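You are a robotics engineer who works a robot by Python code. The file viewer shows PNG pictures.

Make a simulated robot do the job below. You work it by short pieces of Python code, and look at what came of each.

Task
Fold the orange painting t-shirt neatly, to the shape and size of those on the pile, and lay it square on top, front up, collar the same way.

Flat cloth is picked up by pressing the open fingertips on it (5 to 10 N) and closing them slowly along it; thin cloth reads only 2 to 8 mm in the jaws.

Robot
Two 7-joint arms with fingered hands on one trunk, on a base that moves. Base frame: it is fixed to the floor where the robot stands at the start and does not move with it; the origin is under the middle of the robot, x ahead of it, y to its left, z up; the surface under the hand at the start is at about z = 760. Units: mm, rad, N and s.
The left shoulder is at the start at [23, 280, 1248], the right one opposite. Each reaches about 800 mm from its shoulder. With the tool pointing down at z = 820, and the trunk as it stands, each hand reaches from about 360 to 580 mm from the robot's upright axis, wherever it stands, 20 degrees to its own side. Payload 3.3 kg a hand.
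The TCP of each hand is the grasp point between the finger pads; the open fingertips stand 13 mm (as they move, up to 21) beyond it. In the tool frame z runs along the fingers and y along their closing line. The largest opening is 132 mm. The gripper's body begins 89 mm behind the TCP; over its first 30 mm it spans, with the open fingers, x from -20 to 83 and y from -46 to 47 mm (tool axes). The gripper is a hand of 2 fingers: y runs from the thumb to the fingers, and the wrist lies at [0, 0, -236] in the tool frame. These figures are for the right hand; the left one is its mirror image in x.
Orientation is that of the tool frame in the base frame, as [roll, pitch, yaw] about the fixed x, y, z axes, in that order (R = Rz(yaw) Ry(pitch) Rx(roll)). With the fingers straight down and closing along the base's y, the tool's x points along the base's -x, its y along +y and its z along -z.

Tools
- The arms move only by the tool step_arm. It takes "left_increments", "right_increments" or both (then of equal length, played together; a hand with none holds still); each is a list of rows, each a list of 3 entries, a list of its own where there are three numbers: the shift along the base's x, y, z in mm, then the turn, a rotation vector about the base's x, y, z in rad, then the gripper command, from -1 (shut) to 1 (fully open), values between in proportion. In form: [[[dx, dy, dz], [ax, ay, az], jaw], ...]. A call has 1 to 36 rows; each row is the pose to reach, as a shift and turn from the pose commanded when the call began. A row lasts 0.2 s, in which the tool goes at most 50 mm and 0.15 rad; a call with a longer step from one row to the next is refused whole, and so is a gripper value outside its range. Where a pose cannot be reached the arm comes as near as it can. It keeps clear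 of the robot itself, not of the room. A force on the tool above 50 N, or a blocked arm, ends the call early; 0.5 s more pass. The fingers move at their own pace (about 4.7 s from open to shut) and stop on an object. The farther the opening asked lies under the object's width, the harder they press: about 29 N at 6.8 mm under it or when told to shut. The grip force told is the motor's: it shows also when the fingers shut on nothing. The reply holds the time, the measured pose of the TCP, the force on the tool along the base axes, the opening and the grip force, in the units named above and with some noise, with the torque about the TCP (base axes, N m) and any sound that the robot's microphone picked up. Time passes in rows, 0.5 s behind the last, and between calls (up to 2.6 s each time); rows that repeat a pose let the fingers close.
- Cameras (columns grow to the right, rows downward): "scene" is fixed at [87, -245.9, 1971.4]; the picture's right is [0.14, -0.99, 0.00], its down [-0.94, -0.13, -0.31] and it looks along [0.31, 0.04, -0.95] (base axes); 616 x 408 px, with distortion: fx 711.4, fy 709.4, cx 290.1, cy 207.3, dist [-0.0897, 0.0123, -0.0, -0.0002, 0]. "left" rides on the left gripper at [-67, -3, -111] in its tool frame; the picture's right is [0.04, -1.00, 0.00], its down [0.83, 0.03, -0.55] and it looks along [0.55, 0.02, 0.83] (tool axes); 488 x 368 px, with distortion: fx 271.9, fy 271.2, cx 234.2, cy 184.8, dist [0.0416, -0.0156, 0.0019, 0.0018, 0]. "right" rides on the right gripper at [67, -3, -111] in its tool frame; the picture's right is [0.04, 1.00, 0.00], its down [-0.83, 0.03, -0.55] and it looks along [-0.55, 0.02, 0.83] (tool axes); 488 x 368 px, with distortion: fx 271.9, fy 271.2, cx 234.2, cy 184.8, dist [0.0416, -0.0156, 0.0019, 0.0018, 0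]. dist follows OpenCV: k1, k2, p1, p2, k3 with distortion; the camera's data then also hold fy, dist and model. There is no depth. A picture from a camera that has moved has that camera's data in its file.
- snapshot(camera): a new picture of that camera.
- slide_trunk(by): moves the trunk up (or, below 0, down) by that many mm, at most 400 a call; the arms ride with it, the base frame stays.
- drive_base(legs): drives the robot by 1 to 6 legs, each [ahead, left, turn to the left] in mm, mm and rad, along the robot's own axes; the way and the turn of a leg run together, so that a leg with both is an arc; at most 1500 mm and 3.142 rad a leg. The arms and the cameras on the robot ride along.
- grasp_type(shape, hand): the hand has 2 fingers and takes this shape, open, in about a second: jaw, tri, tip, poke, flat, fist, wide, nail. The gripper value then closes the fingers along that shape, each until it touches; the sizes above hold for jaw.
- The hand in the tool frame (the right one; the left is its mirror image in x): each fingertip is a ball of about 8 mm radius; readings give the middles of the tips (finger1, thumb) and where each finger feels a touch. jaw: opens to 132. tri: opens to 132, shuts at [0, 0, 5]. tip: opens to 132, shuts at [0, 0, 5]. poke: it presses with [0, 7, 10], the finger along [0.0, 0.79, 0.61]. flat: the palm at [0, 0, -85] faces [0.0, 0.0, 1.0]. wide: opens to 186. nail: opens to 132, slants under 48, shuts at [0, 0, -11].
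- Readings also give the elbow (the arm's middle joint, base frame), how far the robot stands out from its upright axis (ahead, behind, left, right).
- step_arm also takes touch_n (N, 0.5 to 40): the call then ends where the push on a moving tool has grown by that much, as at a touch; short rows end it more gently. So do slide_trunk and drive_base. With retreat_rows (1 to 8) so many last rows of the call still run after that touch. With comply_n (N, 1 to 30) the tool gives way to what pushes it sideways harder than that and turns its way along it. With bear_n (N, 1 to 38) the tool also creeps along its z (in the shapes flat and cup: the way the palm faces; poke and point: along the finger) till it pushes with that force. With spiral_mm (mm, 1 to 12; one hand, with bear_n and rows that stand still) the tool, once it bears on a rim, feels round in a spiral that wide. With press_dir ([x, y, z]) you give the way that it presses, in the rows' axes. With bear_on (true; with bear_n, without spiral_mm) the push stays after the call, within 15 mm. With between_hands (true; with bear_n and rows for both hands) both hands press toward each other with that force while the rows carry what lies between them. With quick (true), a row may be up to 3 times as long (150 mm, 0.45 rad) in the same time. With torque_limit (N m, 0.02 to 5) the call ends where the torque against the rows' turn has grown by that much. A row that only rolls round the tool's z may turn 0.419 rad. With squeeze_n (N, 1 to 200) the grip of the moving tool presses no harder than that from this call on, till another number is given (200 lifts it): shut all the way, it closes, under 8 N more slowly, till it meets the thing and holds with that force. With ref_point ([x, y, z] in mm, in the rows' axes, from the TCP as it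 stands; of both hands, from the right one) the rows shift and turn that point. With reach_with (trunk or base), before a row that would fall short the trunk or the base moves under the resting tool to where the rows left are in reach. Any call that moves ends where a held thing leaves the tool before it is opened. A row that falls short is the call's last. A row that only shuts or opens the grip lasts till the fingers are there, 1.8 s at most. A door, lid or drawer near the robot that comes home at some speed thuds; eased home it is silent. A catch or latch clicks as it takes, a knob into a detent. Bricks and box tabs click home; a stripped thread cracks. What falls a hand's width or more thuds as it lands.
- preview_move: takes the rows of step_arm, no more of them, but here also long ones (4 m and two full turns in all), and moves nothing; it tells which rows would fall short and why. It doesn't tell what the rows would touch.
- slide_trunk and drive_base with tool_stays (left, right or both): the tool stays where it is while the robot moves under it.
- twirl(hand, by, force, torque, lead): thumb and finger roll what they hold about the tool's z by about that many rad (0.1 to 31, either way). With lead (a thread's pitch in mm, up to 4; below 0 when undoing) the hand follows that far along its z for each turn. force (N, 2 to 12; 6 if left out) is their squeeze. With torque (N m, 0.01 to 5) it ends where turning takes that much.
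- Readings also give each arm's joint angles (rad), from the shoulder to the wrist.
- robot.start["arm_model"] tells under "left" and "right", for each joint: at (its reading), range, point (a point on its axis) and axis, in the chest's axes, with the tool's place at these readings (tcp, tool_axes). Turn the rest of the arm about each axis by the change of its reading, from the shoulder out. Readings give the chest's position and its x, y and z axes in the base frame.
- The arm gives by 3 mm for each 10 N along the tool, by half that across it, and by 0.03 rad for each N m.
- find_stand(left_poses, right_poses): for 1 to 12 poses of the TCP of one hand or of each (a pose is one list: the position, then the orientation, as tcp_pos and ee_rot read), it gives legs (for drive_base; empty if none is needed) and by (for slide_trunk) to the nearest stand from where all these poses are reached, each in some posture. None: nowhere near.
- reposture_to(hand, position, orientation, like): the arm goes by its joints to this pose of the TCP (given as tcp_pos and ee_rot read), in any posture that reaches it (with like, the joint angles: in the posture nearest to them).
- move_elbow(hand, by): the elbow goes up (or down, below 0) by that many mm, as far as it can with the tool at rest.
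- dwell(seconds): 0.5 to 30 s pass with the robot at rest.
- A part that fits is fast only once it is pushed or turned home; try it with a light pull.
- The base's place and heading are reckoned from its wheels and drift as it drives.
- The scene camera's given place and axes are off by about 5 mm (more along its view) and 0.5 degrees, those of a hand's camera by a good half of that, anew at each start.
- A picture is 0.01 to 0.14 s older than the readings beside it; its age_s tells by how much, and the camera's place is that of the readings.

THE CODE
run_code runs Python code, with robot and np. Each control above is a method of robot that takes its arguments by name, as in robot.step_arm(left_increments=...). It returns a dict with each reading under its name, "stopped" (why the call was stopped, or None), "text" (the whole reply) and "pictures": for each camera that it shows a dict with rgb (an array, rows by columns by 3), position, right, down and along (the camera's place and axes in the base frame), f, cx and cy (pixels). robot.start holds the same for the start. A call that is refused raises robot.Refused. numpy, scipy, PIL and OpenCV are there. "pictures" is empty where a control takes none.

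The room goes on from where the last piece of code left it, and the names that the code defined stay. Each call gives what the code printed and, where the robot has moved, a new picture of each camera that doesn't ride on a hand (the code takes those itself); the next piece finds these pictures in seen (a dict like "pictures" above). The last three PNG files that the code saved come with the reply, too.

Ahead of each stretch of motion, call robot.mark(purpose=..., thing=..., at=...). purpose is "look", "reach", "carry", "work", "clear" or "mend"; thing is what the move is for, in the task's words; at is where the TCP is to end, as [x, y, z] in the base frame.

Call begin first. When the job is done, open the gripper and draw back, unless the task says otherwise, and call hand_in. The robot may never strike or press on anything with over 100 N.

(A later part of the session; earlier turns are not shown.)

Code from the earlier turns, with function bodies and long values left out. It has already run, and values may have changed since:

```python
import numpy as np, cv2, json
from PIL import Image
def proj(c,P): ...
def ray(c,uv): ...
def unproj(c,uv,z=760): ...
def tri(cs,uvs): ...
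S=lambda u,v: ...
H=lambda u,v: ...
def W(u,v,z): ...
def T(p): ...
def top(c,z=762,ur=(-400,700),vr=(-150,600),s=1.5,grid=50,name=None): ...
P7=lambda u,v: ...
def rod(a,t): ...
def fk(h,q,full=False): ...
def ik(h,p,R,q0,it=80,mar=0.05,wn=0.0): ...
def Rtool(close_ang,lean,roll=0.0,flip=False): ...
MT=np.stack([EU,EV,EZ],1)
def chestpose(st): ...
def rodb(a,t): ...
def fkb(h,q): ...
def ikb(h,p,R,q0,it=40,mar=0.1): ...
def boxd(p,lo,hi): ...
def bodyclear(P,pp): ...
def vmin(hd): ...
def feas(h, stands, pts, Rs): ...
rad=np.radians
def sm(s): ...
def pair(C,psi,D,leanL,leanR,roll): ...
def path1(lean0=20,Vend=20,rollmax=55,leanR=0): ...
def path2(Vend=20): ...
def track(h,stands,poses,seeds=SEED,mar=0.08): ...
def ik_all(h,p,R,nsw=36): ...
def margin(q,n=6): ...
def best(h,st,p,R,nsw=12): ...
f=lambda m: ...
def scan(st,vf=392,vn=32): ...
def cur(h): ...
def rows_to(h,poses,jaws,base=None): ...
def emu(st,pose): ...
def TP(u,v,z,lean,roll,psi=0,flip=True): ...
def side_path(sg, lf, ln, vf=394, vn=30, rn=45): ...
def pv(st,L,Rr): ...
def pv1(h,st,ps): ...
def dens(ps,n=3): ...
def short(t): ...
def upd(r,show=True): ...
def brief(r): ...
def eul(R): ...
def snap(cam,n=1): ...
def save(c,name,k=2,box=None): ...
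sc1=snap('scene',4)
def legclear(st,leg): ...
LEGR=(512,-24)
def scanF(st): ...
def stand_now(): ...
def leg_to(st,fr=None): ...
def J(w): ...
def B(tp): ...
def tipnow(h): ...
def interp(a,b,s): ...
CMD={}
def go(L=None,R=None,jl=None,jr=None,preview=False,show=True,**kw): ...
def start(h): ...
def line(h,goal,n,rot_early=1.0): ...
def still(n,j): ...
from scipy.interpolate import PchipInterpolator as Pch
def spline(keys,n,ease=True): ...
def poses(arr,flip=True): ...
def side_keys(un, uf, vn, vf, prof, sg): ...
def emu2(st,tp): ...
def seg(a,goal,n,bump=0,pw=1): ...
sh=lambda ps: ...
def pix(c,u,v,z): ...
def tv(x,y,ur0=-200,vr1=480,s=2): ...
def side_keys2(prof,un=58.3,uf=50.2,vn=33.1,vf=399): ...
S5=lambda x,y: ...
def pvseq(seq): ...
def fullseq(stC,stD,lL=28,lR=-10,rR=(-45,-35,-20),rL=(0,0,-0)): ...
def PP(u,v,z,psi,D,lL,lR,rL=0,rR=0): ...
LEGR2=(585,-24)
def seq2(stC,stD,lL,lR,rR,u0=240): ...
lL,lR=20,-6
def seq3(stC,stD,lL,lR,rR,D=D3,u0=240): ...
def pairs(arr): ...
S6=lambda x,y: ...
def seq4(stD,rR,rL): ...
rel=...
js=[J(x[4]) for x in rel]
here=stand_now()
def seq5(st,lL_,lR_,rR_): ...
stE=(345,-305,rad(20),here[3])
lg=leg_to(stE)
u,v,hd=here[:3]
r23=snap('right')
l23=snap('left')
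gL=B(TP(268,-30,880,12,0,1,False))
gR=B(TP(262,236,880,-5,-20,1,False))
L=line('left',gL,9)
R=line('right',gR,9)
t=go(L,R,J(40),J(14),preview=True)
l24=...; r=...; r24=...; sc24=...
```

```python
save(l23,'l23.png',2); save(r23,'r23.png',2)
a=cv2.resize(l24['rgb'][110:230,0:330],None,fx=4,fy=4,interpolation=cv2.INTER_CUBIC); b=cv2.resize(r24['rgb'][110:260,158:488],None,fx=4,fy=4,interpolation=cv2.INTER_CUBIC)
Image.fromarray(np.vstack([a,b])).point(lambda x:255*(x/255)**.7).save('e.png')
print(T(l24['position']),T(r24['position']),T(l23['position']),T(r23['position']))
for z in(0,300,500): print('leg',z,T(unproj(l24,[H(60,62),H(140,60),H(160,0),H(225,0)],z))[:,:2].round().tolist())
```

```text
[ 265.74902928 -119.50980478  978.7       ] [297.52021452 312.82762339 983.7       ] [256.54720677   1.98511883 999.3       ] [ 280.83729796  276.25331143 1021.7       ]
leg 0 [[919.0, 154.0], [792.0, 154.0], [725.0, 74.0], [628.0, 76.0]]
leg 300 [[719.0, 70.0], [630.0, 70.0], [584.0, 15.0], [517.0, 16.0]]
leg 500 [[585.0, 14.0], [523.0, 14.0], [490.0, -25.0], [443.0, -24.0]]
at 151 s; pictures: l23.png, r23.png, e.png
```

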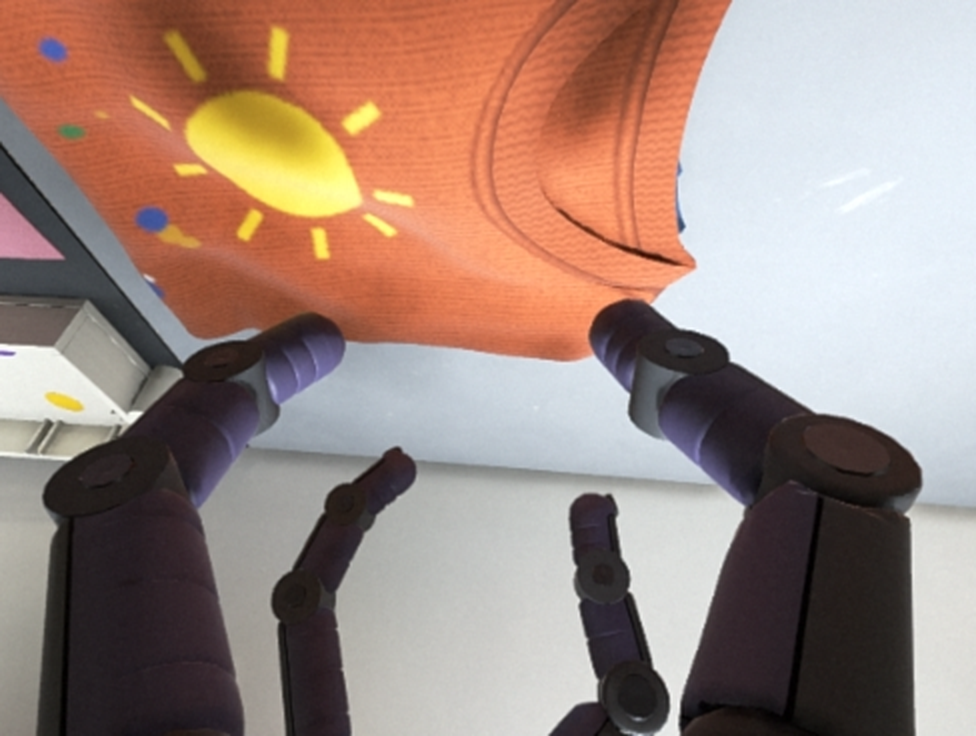

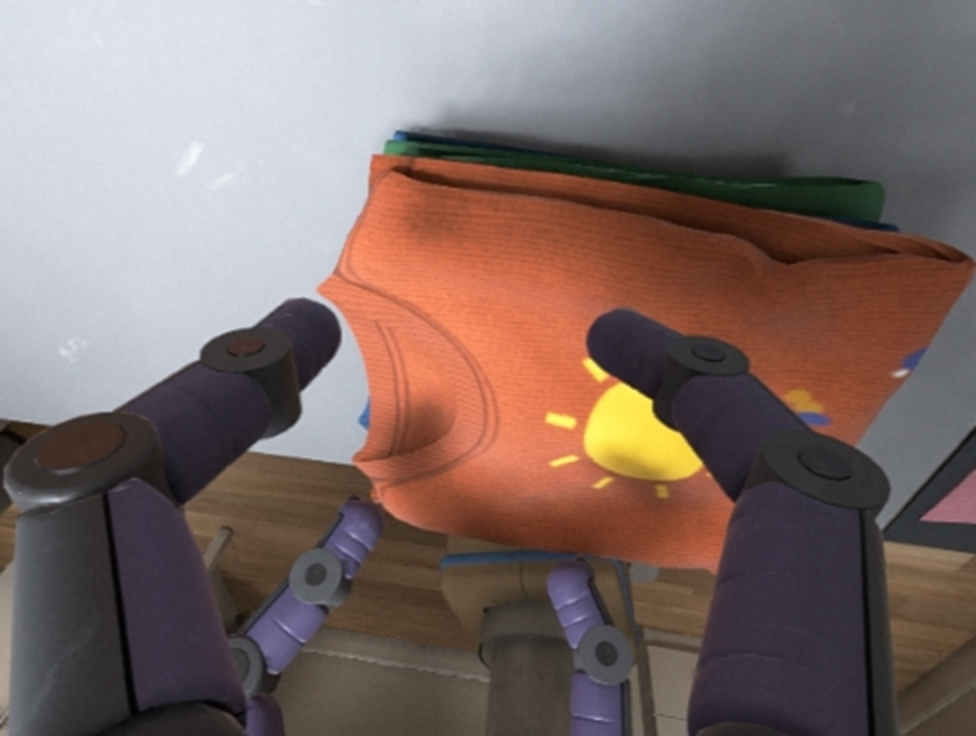

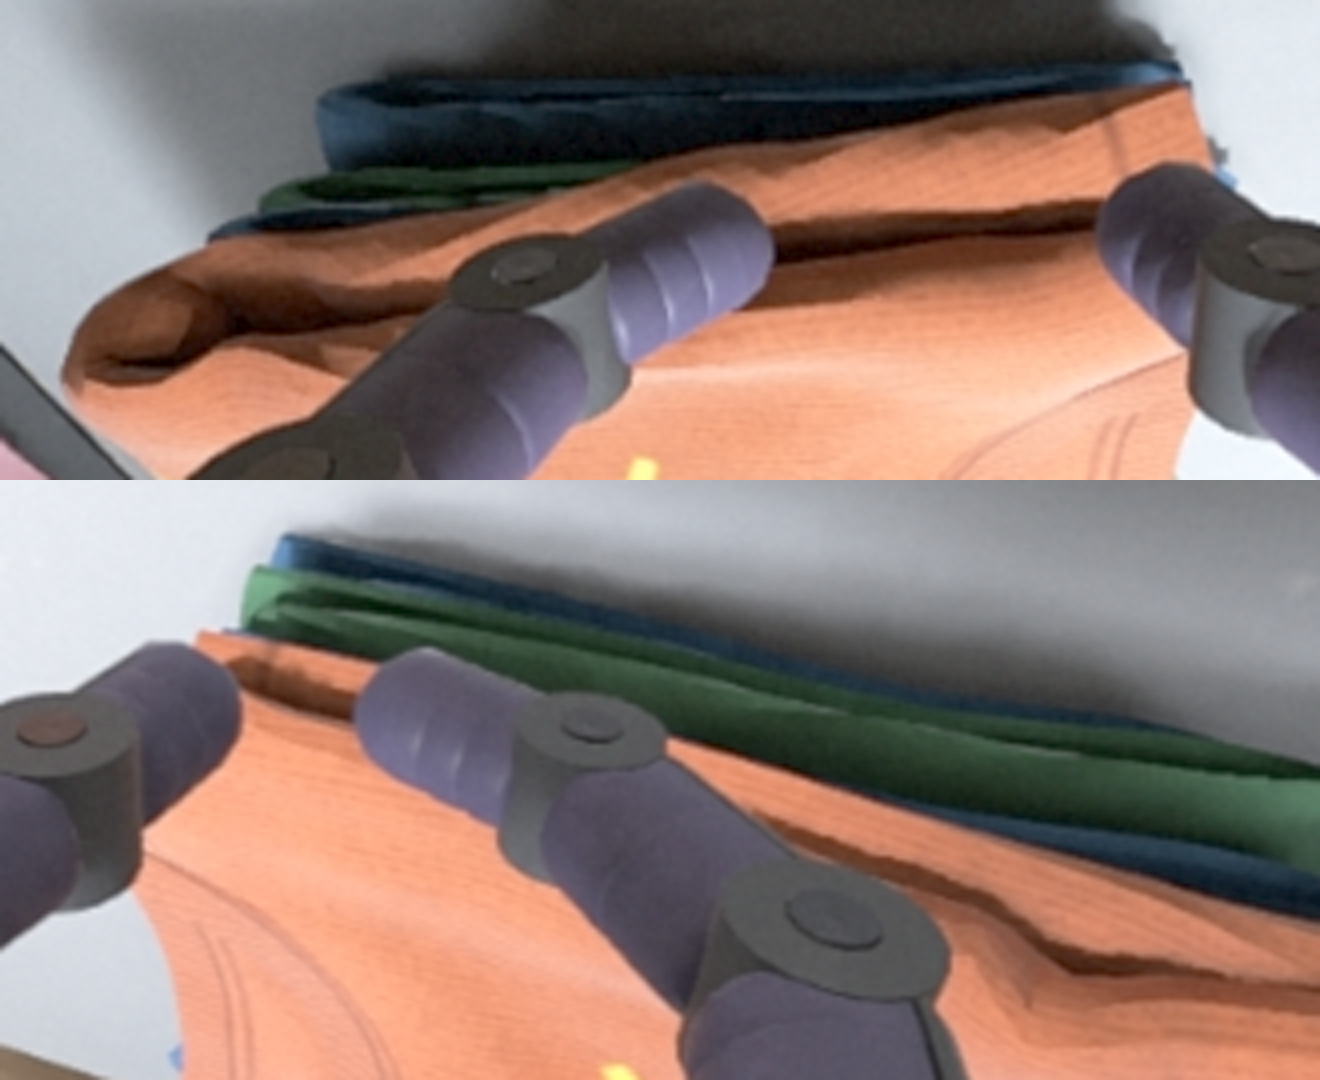

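```python
ST=lambda x,y:pix(sc24,130+x/3,260-y/3,832)
FT={'collar far':([(l23,(695,266)),(r23,(318,290)),(l24,(606,526))],(220,330)),
'collar near':([(r23,(353,460)),(r24,(390,550))],(231,650)),
'ray left':([(l23,(394,198)),(r23,(561,421)),(r24,(588,570))],(550,438)),
'ray farleft':([(l23,(380,224)),(r23,(595,370)),(r24,(630,524))],(576,386)),
'ray nearleft':([(l23,(362,118)),(r23,(564,461)),(r24,(593,606)),(l24,(374,489))],(565,520)),
'ray near':([(l23,(279,52)),(r23,(603,482)),(r24,(636,633)),(l24,(320,461))],(626,571)),
'blue':([(l23,(152,219)),(r23,(812,419)),(r24,(885,630))],(838,396)),
'green':([(l23,(71,131)),(r24,(871,677))],(867,498)),
'hem far':([(r23,(374,156)),(r24,(415,297))],(294,178)),
'pile green far':([(r23,(387,142)),(r24,(444,263))],None),'pile bottom far':([(r23,(398,132)),(r24,(460,248))],None)}
offs=[]
for k,(ob,s) in FT.items():
    p,e=tri([c for c,_ in ob],[H(*x) for _,x in ob]); t=T(p); o=''
    if s: q=T(unproj(sc24,[ST(*s)],p[2])[0]); o=(t-q)[:2].round(1); offs.append(t-q)
    print(k,t.round(1),np.round(e,1),o)
off=np.median(offs,0); print(off)
scR=dict(sc24); scR['position']=sc24['position']+MT@off
for k,(c,a,s) in {'hem near':(l24,(596,263),(300,819)),'hem far':(r24,(415,297),(294,178)),'shoulder far':(r23,(398,172),(330,163)),'collar near':(r24,(390,550),(231,650))}.items():
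    p,e=tri([c,scR],[H(*a),ST(*s)]); print(k,T(p).round(1),np.round(e,1))
sc1R=dict(sc1); sc1R['position']=scR['position']
print('pile top shirt, z810',T(unproj(sc1R,[pix(sc1,*x,813) for x in((232,14),(415,23),(228,191),(415,193),(424,100))],810)).round().tolist())
for z in(805,815,825): print(z,'near lower edge',T(unproj(l24,[H(596,263),H(470,281),H(370,292),H(280,320),H(200,333),H(110,338)],z))[:,:2].round().tolist())
```

```text
collar far [197.  152.5 834.2] [0.1 0.9 0.8] [-6.2  3.2]
collar near [201.3  41.3 831.2] [0.5 0.5] [-5.7 -2.2]
ray left [305.2 112.2 850.7] [0.2 0.4 0.3] [-5.2  3.4]
ray farleft [316.2 132.8 838.7] [0.5 0.7 0.3] [-4.7  3.4]
ray nearleft [310.9  85.9 849.4] [0.4 0.6 0.5 0.6] [-4.5  3.7]
ray near [332.   70.  845.1] [0.4 0.5 0.3 0.5] [-4.3  3.4]
blue [402.2 128.3 846.1] [0.3 0.9 0.6] [-3.7  4.3]
green [413.1  95.  843.7] [0.2 0.2] [-3.  4.]
hem far [221.1 207.3 825.6] [0.1 0.1] [-7.4  4.3]
pile green far [213.4 197.4 778.9] [0.4 0.4] 
pile bottom far [213.7 196.2 759.5] [0.5 0.5] 
[-4.66330776  3.44440087  0.        ]
hem near [224.8  -8.8 822.2] [1.6 1.6]
hem far [222.6 207.  826. ] [1.4 1.4]
shoulder far [233.9 207.1 838.7] [0.8 0.8]
collar near [202.8  46.2 833.9] [0.7 0.7]
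pile top shirt, z810 [[228.0, 18.0, 810.0], [411.0, 27.0, 810.0], [224.0, 195.0, 810.0], [411.0, 197.0, 810.0], [420.0, 104.0, 810.0]]
805 near lower edge [[219.0, 2.0], [267.0, 9.0], [307.0, 13.0], [347.0, 26.0], [382.0, 32.0], [420.0, 34.0]]
815 near lower edge [[222.0, -5.0], [267.0, 2.0], [305.0, 5.0], [342.0, 18.0], [375.0, 24.0], [411.0, 25.0]]
825 near lower edge [[224.0, -12.0], [267.0, -6.0], [302.0, -2.0], [337.0, 10.0], [369.0, 15.0], [403.0, 16.0]]
at 151 s; pictures: none, as the robot has not moved
```

```python
KL=[(268,-30,880,12,0),(266,-28,840,12,0),(264,-23,818,12,0),(264,-10,818,12,0),(264,0,822,12,0),(264,10,827,12,0)]
KR=[(262,236,880,-5,-20),(259,234,848,-5,-20),(256,227,829,-5,-20),(256,216,829,-5,-20),(256,210,829,-5,-20),(256,205,829,-5,-20)]
def keypath(K,ns,psi=1):
    K=np.array(K,float); t=np.r_[0,np.cumsum(ns)]; A=Pch(t,K)(np.arange(1,t[-1]+1)); return [B(TP(*a,psi,False)) for a in A]
ns=[3,3,3,3,3]
L,R=keypath(KL,ns),keypath(KR,ns)
t=go(L,R,J(40),J(14),preview=True); print(t)
if 'every row' in t:
    robot.mark(purpose='work',thing='orange t-shirt',at=L[-1][0].tolist())
    r=go(L,R,J(40),J(14)); print(tipnow('left'),tipnow('right'))
    r25=snap('right'); l25=snap('left'); sc25=snap('scene',3); save(r25,'r.png'); save(l25,'l.png'); top(sc25,832,ur=(130,480),vr=(-40,260),s=3,grid=25,name='s.png')
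```

```text
every row is in reach
t 154.0 stopped: None
  left uvz [263.3   7.8 832.1] F [-4.9, 2.8, 0.4] w 40.3 gf 0.1 q [2.03, -0.25, -1.83, 1.77, -1.18, 0.1, 1.7]
  right uvz [258.3 207.  833.9] F [5.0, -2.7, 0.4] w 13.1 gf 0.1 q [1.94, 0.17, -2.19, 1.21, -0.74, 0.59, -1.54]
   {'left_fingertips': [[0.3, 27.5, 4.9], [-0.1, -28.9, 5.4]], 'right_fingertips': [[-0.2, 15.0, 6.0], [-0.2, -15.4, 5.3]], 'right_touch': [[-5.1, 13.4, 15.0], None], "left joints allow a turn about the tool's z of": [0.0, -1.396], "right joints allow a turn about the tool's z of": [5.061, -1.745], 'trunk travel left (down, up)': [-384.0, 377.0], 'robot x, y, heading': [-88.8, -407.1, -0.048], 'chest position': [-73.8, -406.8, 1102.1]}
[263.30060472   8.80230167 827.20572157] [256.58672142 206.61881741 829.21993195]
at 155 s; pictures: scene, r.png, l.png, s.png
```

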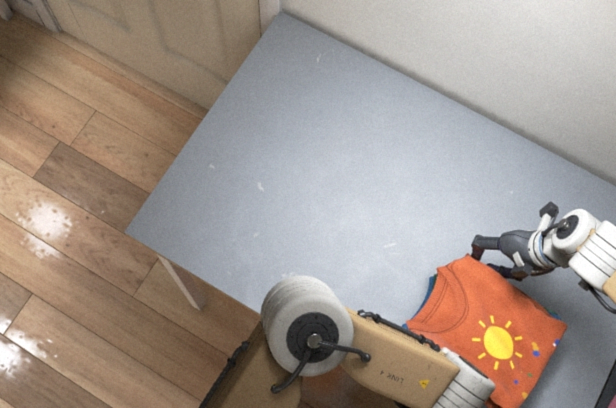

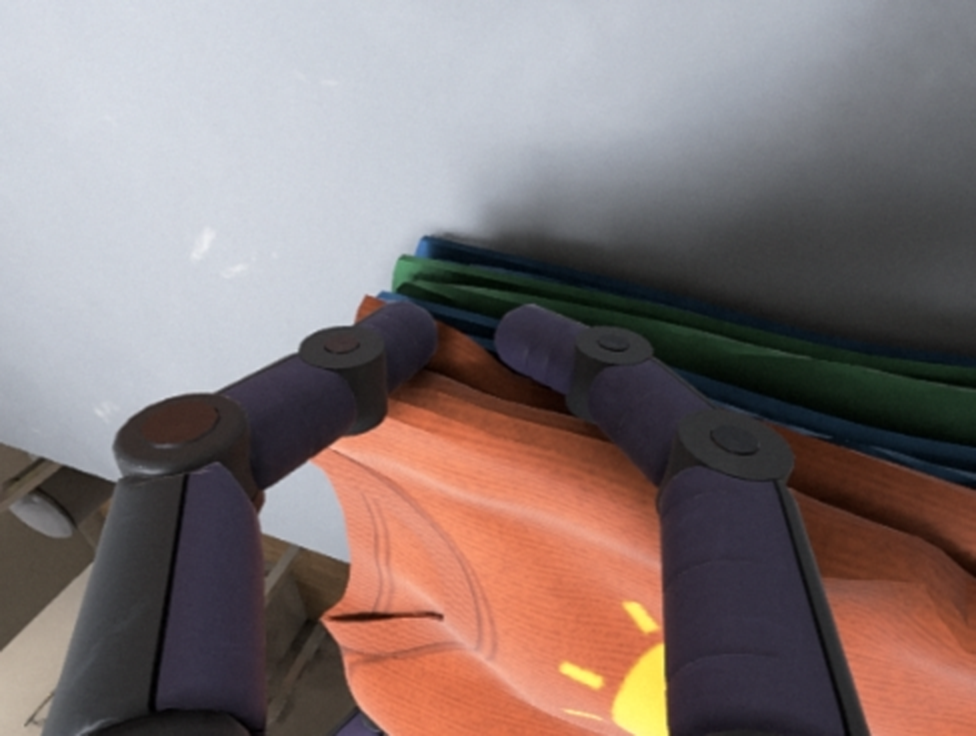

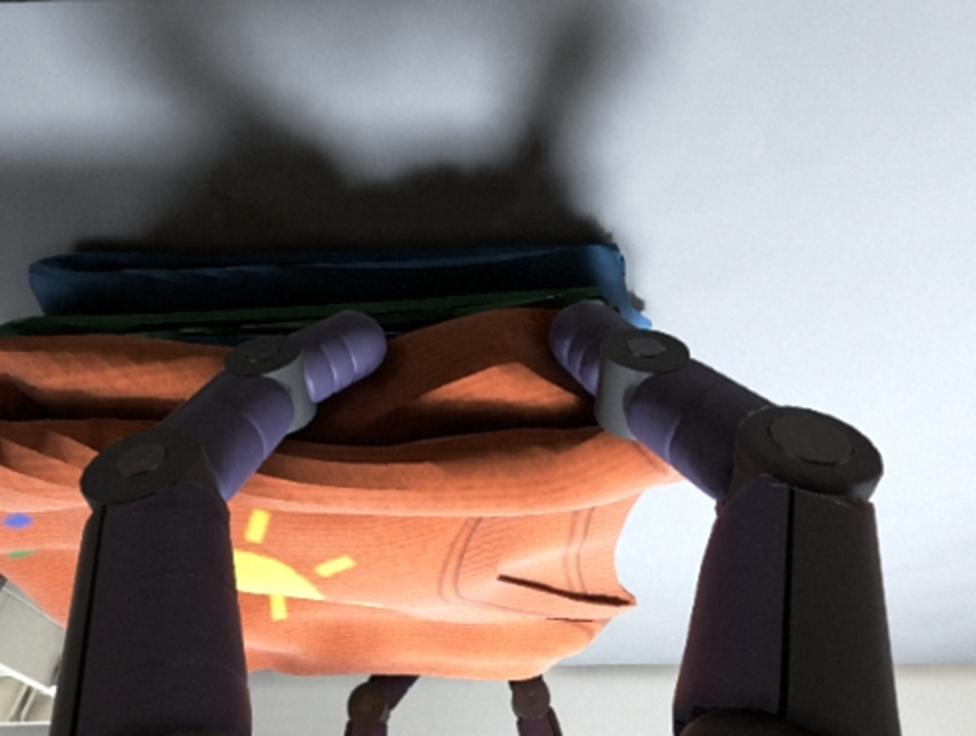

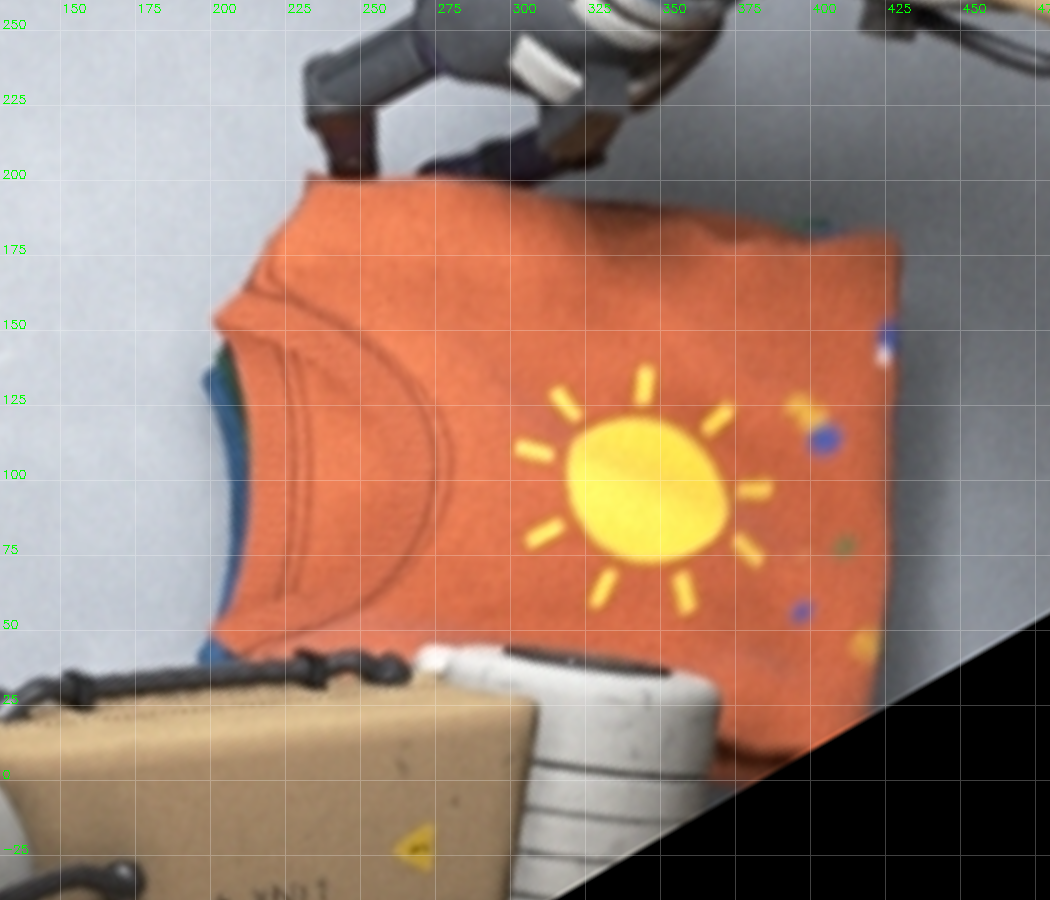

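```python
def kp2(K,ns):
    K=np.array(K,float); t=np.r_[0,np.cumsum(ns)]; A=Pch(t,K)(np.arange(1,t[-1]+1)); return [B(TP(*a,False)) for a in A]
KL=[(264,10,827,12,0,1),(274.5,12,827,12,0,6)]; KR=[(256,205,829,-5,-20,1),(249.5,206.5,829,-5,-20,6)]
L,R=kp2(KL,[6]),kp2(KR,[6])
t=go(L,R,J(40),J(14),preview=True); print(t)
if 'every row' in t:
    robot.mark(purpose='mend',thing='orange t-shirt',at=L[-1][0].tolist())
    r=go(L,R,J(40),J(14)); print(tipnow('left'),tipnow('right'))
    r26=snap('right'); l26=snap('left'); sc26=snap('scene',3); save(r26,'r.png'); save(l26,'l.png'); top(sc26,840,ur=(130,480),vr=(-40,260),s=3,grid=25,name='s.png')
```

```text
every row is in reach
t 159.5 stopped: None
  left uvz [272.9   9.8 832.2] F [-1.2, 0.8, 0.4] w 23.5 gf 1.3 q [1.9, -0.28, -1.7, 1.68, -1.37, 0.03, 1.71]
  right uvz [251.2 206.6 834.1] F [0.7, -0.2, 0.4] w 13.8 gf 0.0 q [1.94, 0.11, -2.23, 1.12, -0.72, 0.68, -1.62]
   {'left_fingertips': [[-0.1, 15.9, 3.6], [-0.2, -19.1, 3.9]], 'right_fingertips': [[-0.5, 14.0, 5.2], [-0.2, -15.4, 5.3]], "left joints allow a turn about the tool's z of": [0.0, -1.222], "right joints allow a turn about the tool's z of": [5.236, -1.571], 'trunk travel left (down, up)': [-384.0, 377.0], 'robot x, y, heading': [-88.8, -407.1, -0.048], 'chest position': [-73.9, -406.7, 1102.2]}
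[272.80963001  10.78306874 827.30571577] [249.54273012 206.04311788 829.41680231]
at 160 s; pictures: scene, r.png, l.png, s.png
```

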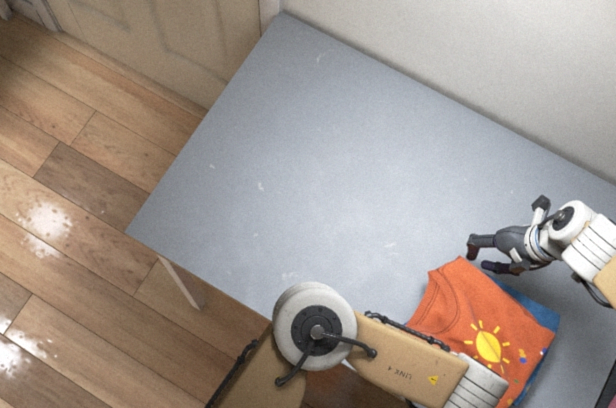

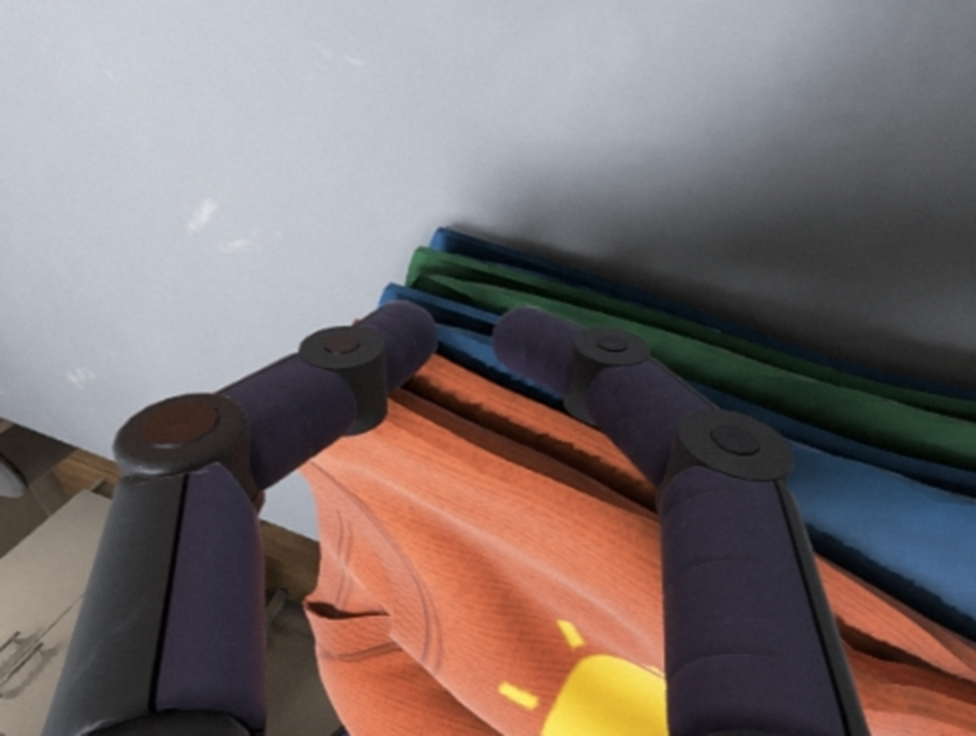

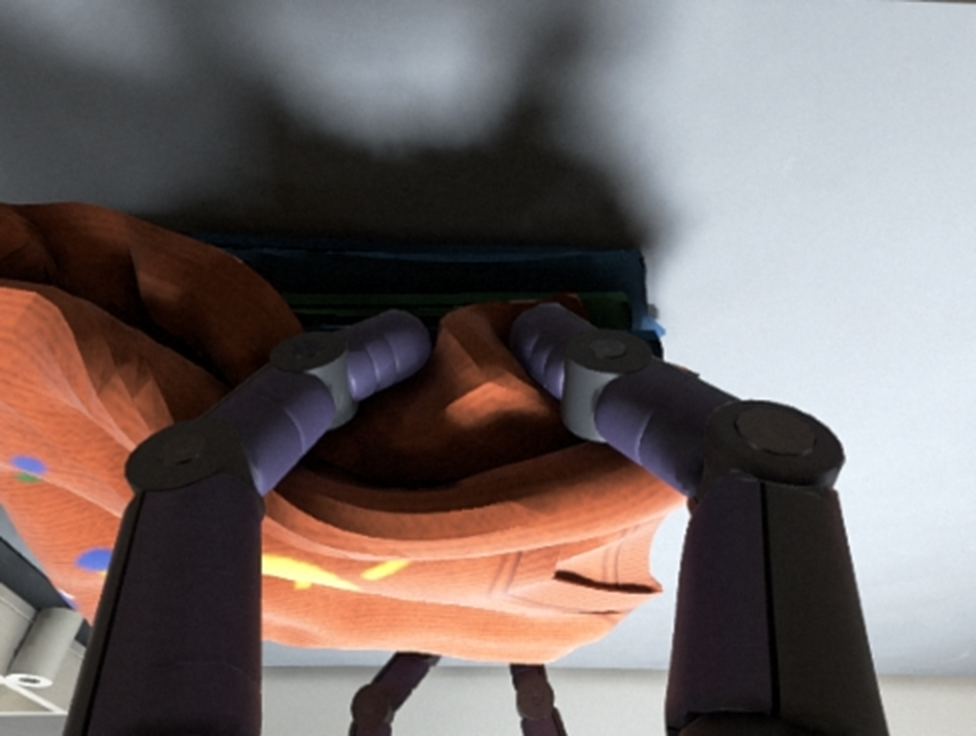

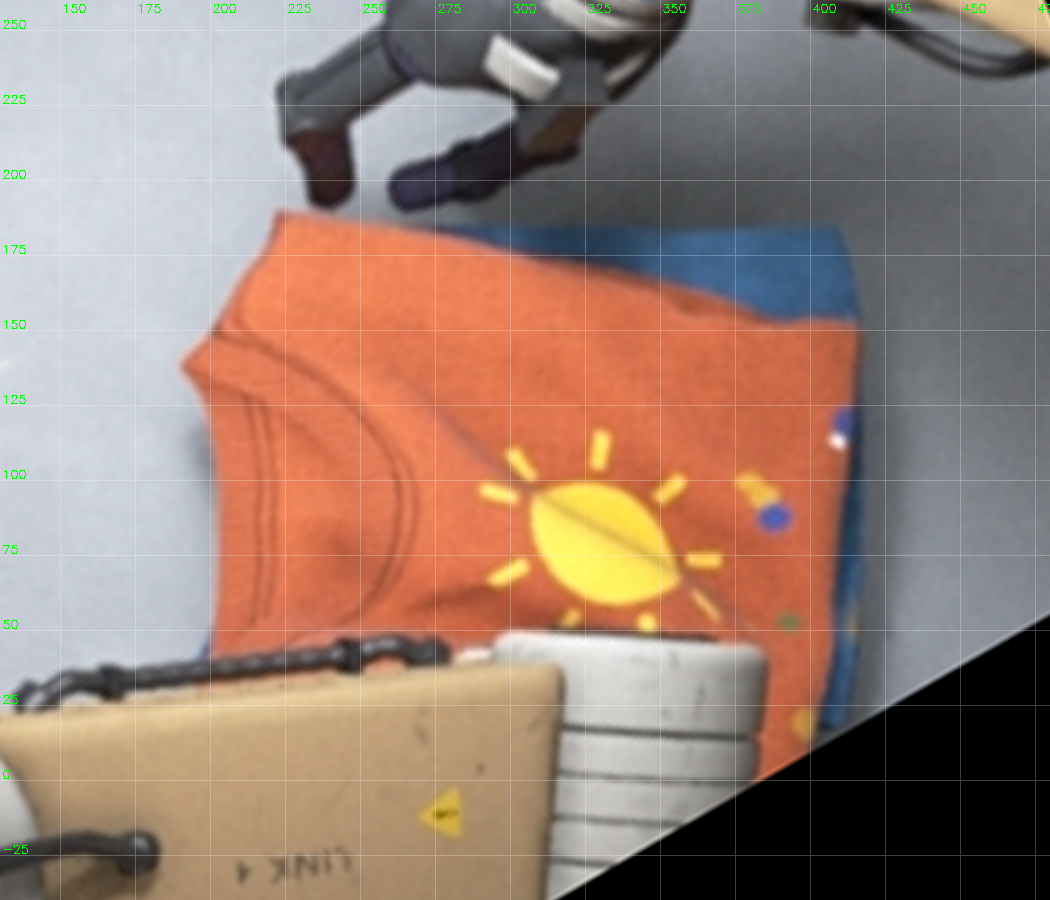

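```python
r=upd(robot.dwell(seconds=0.5)); print(r['text'])
r27=snap('right'); l27=snap('left',2); sc27=snap('scene',3)
Image.fromarray(l27['rgb'][80:340,0:400]).resize((1600,1040),Image.BICUBIC).point(lambda x:255*(x/255)**.6).save('l.png'); save(r27,'r.png'); save(sc27,'s.png',5,(370,220,616,408))
```

```text
t 160.2 stopped: None
  left uvz [272.8   9.7 832.1] F [-1.5, 0.9, 0.2] w 20.5 gf 1.1 q [1.9, -0.28, -1.7, 1.68, -1.37, 0.03, 1.71]
  right uvz [251.3 207.  834.3] F [1.4, -0.3, 0.7] w 13.7 gf 0.0 q [1.94, 0.11, -2.23, 1.12, -0.72, 0.68, -1.62]
   {'left_mean force': [-1.49, 0.88, 0.24], 'left_fingertips': [[0.0, 17.3, 4.6], [-0.5, -18.8, 5.1]], 'right_mean force': [1.32, -0.34, 0.62], 'right_fingertips': [[-0.5, 14.9, 5.0], [-0.2, -15.4, 5.3]], 'right_touch': [[-6.0, 13.2, 13.9], None], 'trunk travel left (down, up)': [-384.0, 377.0], 'robot x, y, heading': [-88.8, -407.1, -0.048], 'chest position': [-73.8, -406.7, 1102.2]}
time: 160.2
left_tcp_pos: [229.5, -457.7, 832.1]
left_ee_rot: [3.142, -0.204, -0.304]
left_force: [-1.5, 0.9, 0.2]
left_mean force: [-1.49, 0.88, 0.24]
left_ft_torque: [-0.01, 0.0, 0.02]
left_grip_width: 20.5
left_finger_force: 1.1
left_shape: jaw
left_fingertips: [[0.0, 17.3, 4.6], [-0.5, -18.8, 5.1]]
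left_joint angles: [1.902, -0.278, -1.698, 1.684, -1.37, 0.03, 1.714]
left_elbow: [213.0, -247.0, 1172.0]
right_tcp_pos: [419.6, -514.6, 834.3]
right_ee_rot: [-2.793, 0.086, -0.293]
right_force: [1.4, -0.3, 0.7]
right_mean force: [1.32, -0.34, 0.62]
right_ft_torque: [-0.02, 0.06, 0.02]
right_grip_width: 13.7
right_finger_force: 0.0
right_shape: jaw
right_fingertips: [[-0.5, 14.9, 5.0], [-0.2, -15.4, 5.3]]
right_touch: [[-6.0, 13.2, 13.9], -]
right_joint angles: [1.936, 0.108, -2.232, 1.115, -0.721, 0.684, -1.621]
right_elbow: [210.0, -710.0, 1173.0]
trunk travel left (down, up): [-384.0, 377.0]
robot x, y, heading: [-88.8, -407.1, -0.048]
stands out: [610.0, 280.0, 340.0, 370.0]
chest position: [-73.8, -406.7, 1102.2]
chest axes: [[0.9967, -0.0502, -0.0635], [0.0503, 0.9987, 0.0008], [0.0633, -0.004, 0.998]]
at 160 s; pictures: scene, l.png, r.png, s.png
```

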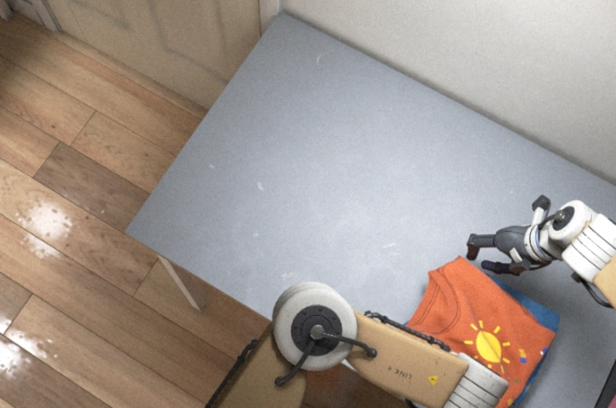

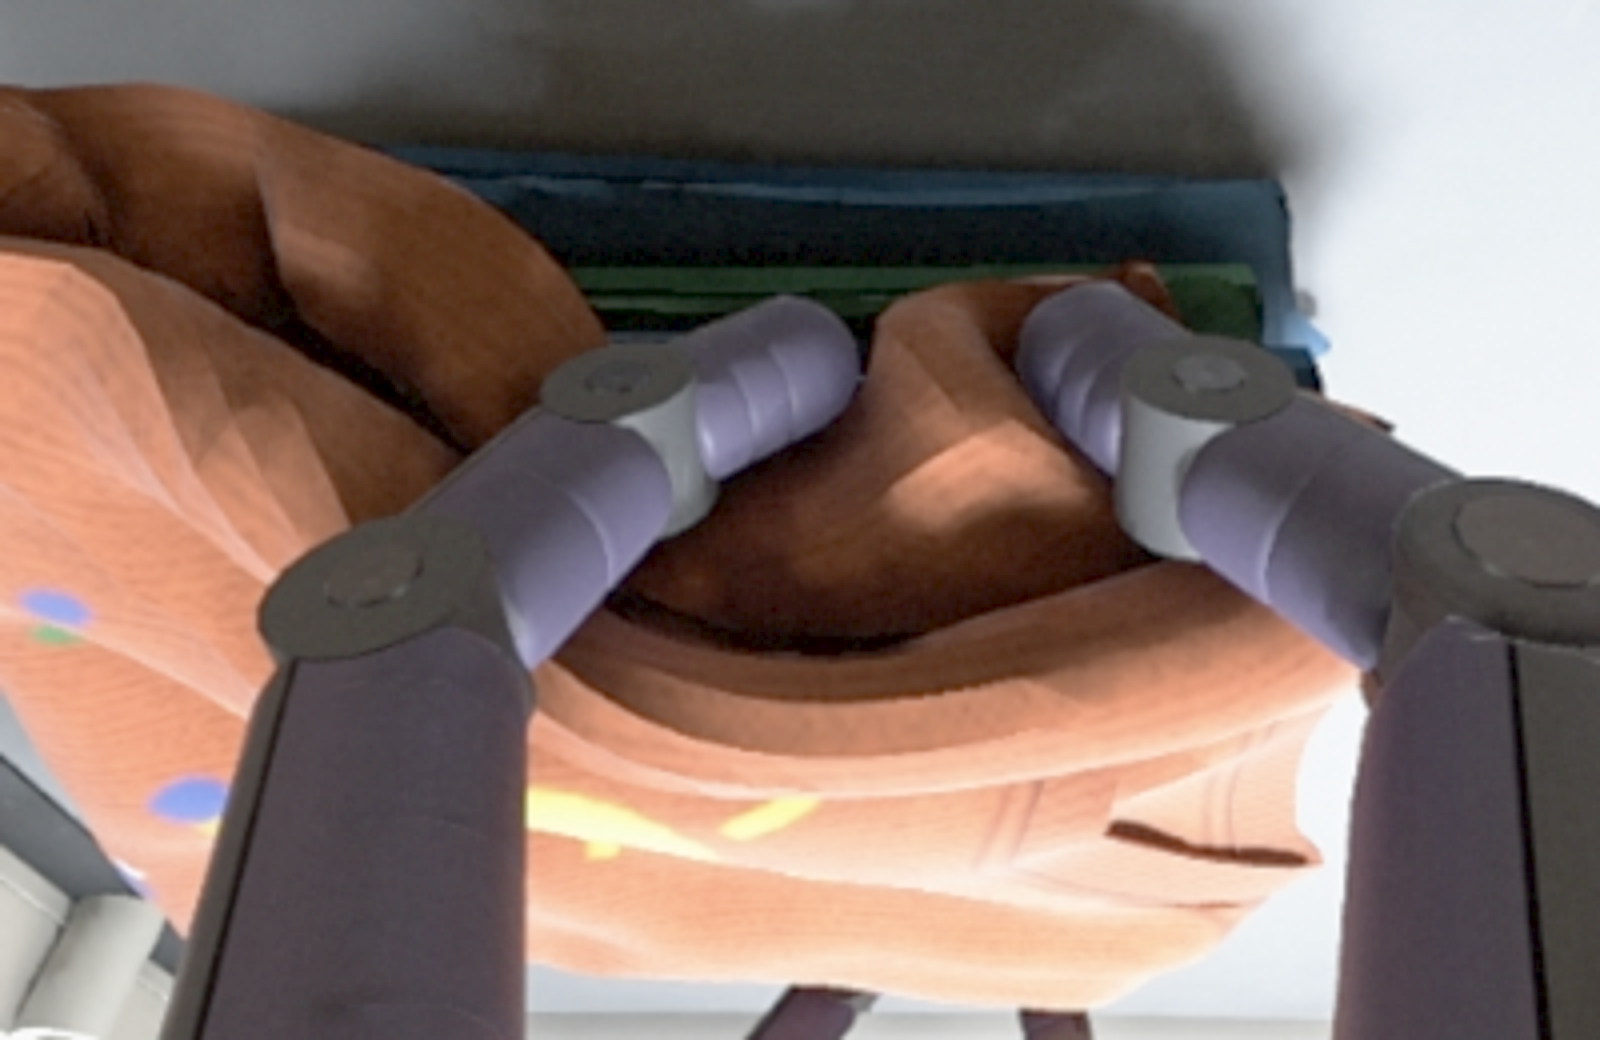

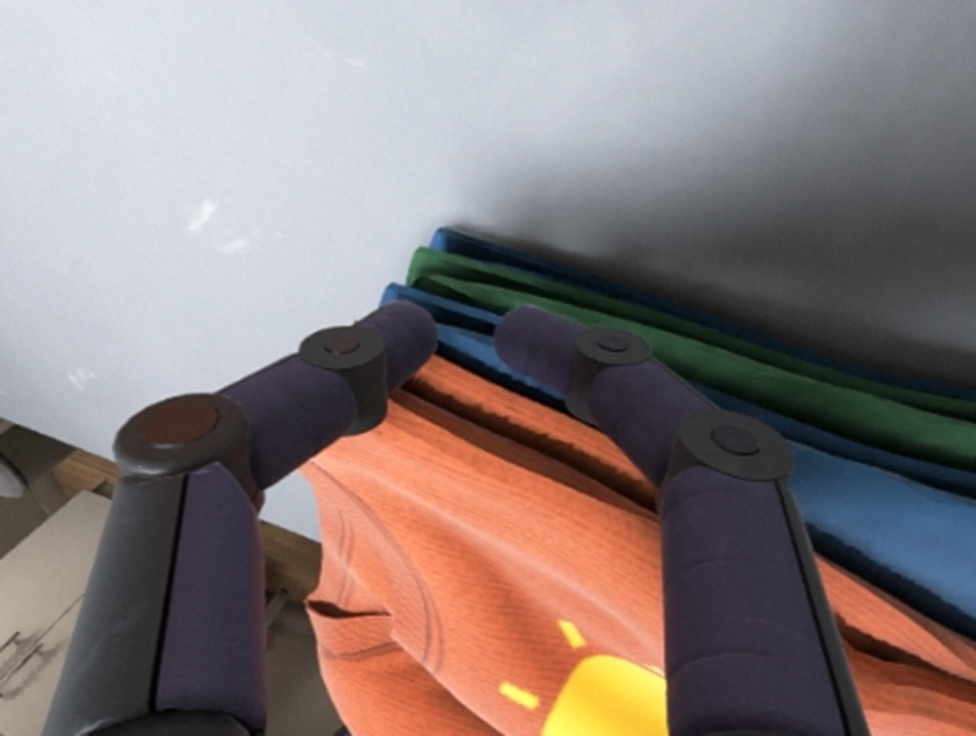

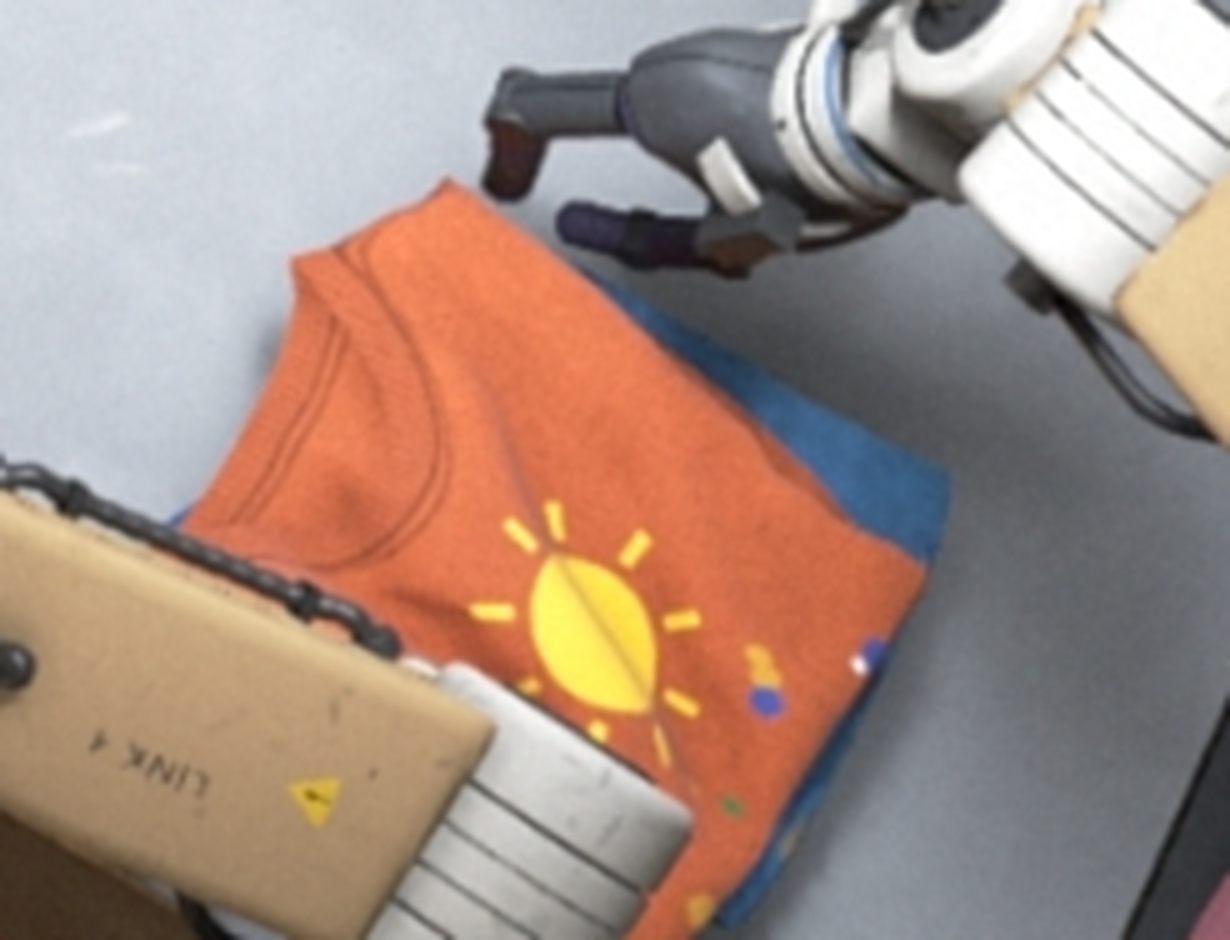

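```python
CMD.clear()
KL=[(273,11,827,12,0,6),(273,3,826,12,0,5),(272,-22,825,12,0,3),(272,-45,835,12,0,1),(272,-52,875,12,0,1)]; KR=[(249.5,206.5,829,-5,-20,6),(249.5,212,829,-5,-20,5),(250,224,832,-5,-20,3),(254,232,850,-5,-20,1),(260,234,885,-5,-20,1)]
ns=[3,4,3,3]; L,R=kp2(KL,ns),kp2(KR,ns)
jl=[J(w) for w in [28,32,34]+[36]*10]
t=go(L,R,jl,J(14),preview=True); print(t)
if 'every row' in t:
    robot.mark(purpose='mend',thing='orange t-shirt',at=L[-1][0].tolist())
    r=go(L,R,jl,J(14)); print(tipnow('left'),tipnow('right'))
    r28=snap('right'); l28=snap('left'); sc28=snap('scene',3); save(r28,'r.png'); save(l28,'l.png'); top(sc28,835,ur=(130,480),vr=(-40,260),s=3,grid=25,name='s.png')
```

```text
every row is in reach
t 163.5 stopped: None
  left uvz [271.9 -52.2 880.1] F [-0.2, -0.1, 0.1] w 36.4 gf 0.0 q [2.17, -0.23, -1.64, 2.03, -1.24, 0.18, 1.97]
  right uvz [261.4 233.8 889.2] F [0.1, -0.2, 0.1] w 13.5 gf 0.0 q [2.03, 0.1, -2.25, 1.01, -0.78, 0.82, -1.6]
   {'left_fingertips': [[0.4, 25.6, 5.2], [0.3, -26.7, 4.6]], 'right_fingertips': [[-0.5, 14.9, 5.0], [-0.2, -15.4, 5.3]], "left joints allow a turn about the tool's z of": [0.0, -1.047], "right joints allow a turn about the tool's z of": [5.236, -1.745], 'trunk travel left (down, up)': [-384.0, 377.0], 'robot x, y, heading': [-88.8, -407.1, -0.048], 'chest position': [-74.2, -406.7, 1101.0]}
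[271.83978143 -51.15165562 875.21834641] [259.72507465 233.30454799 884.52701278]
at 163 s; pictures: scene, r.png, l.png, s.png
```

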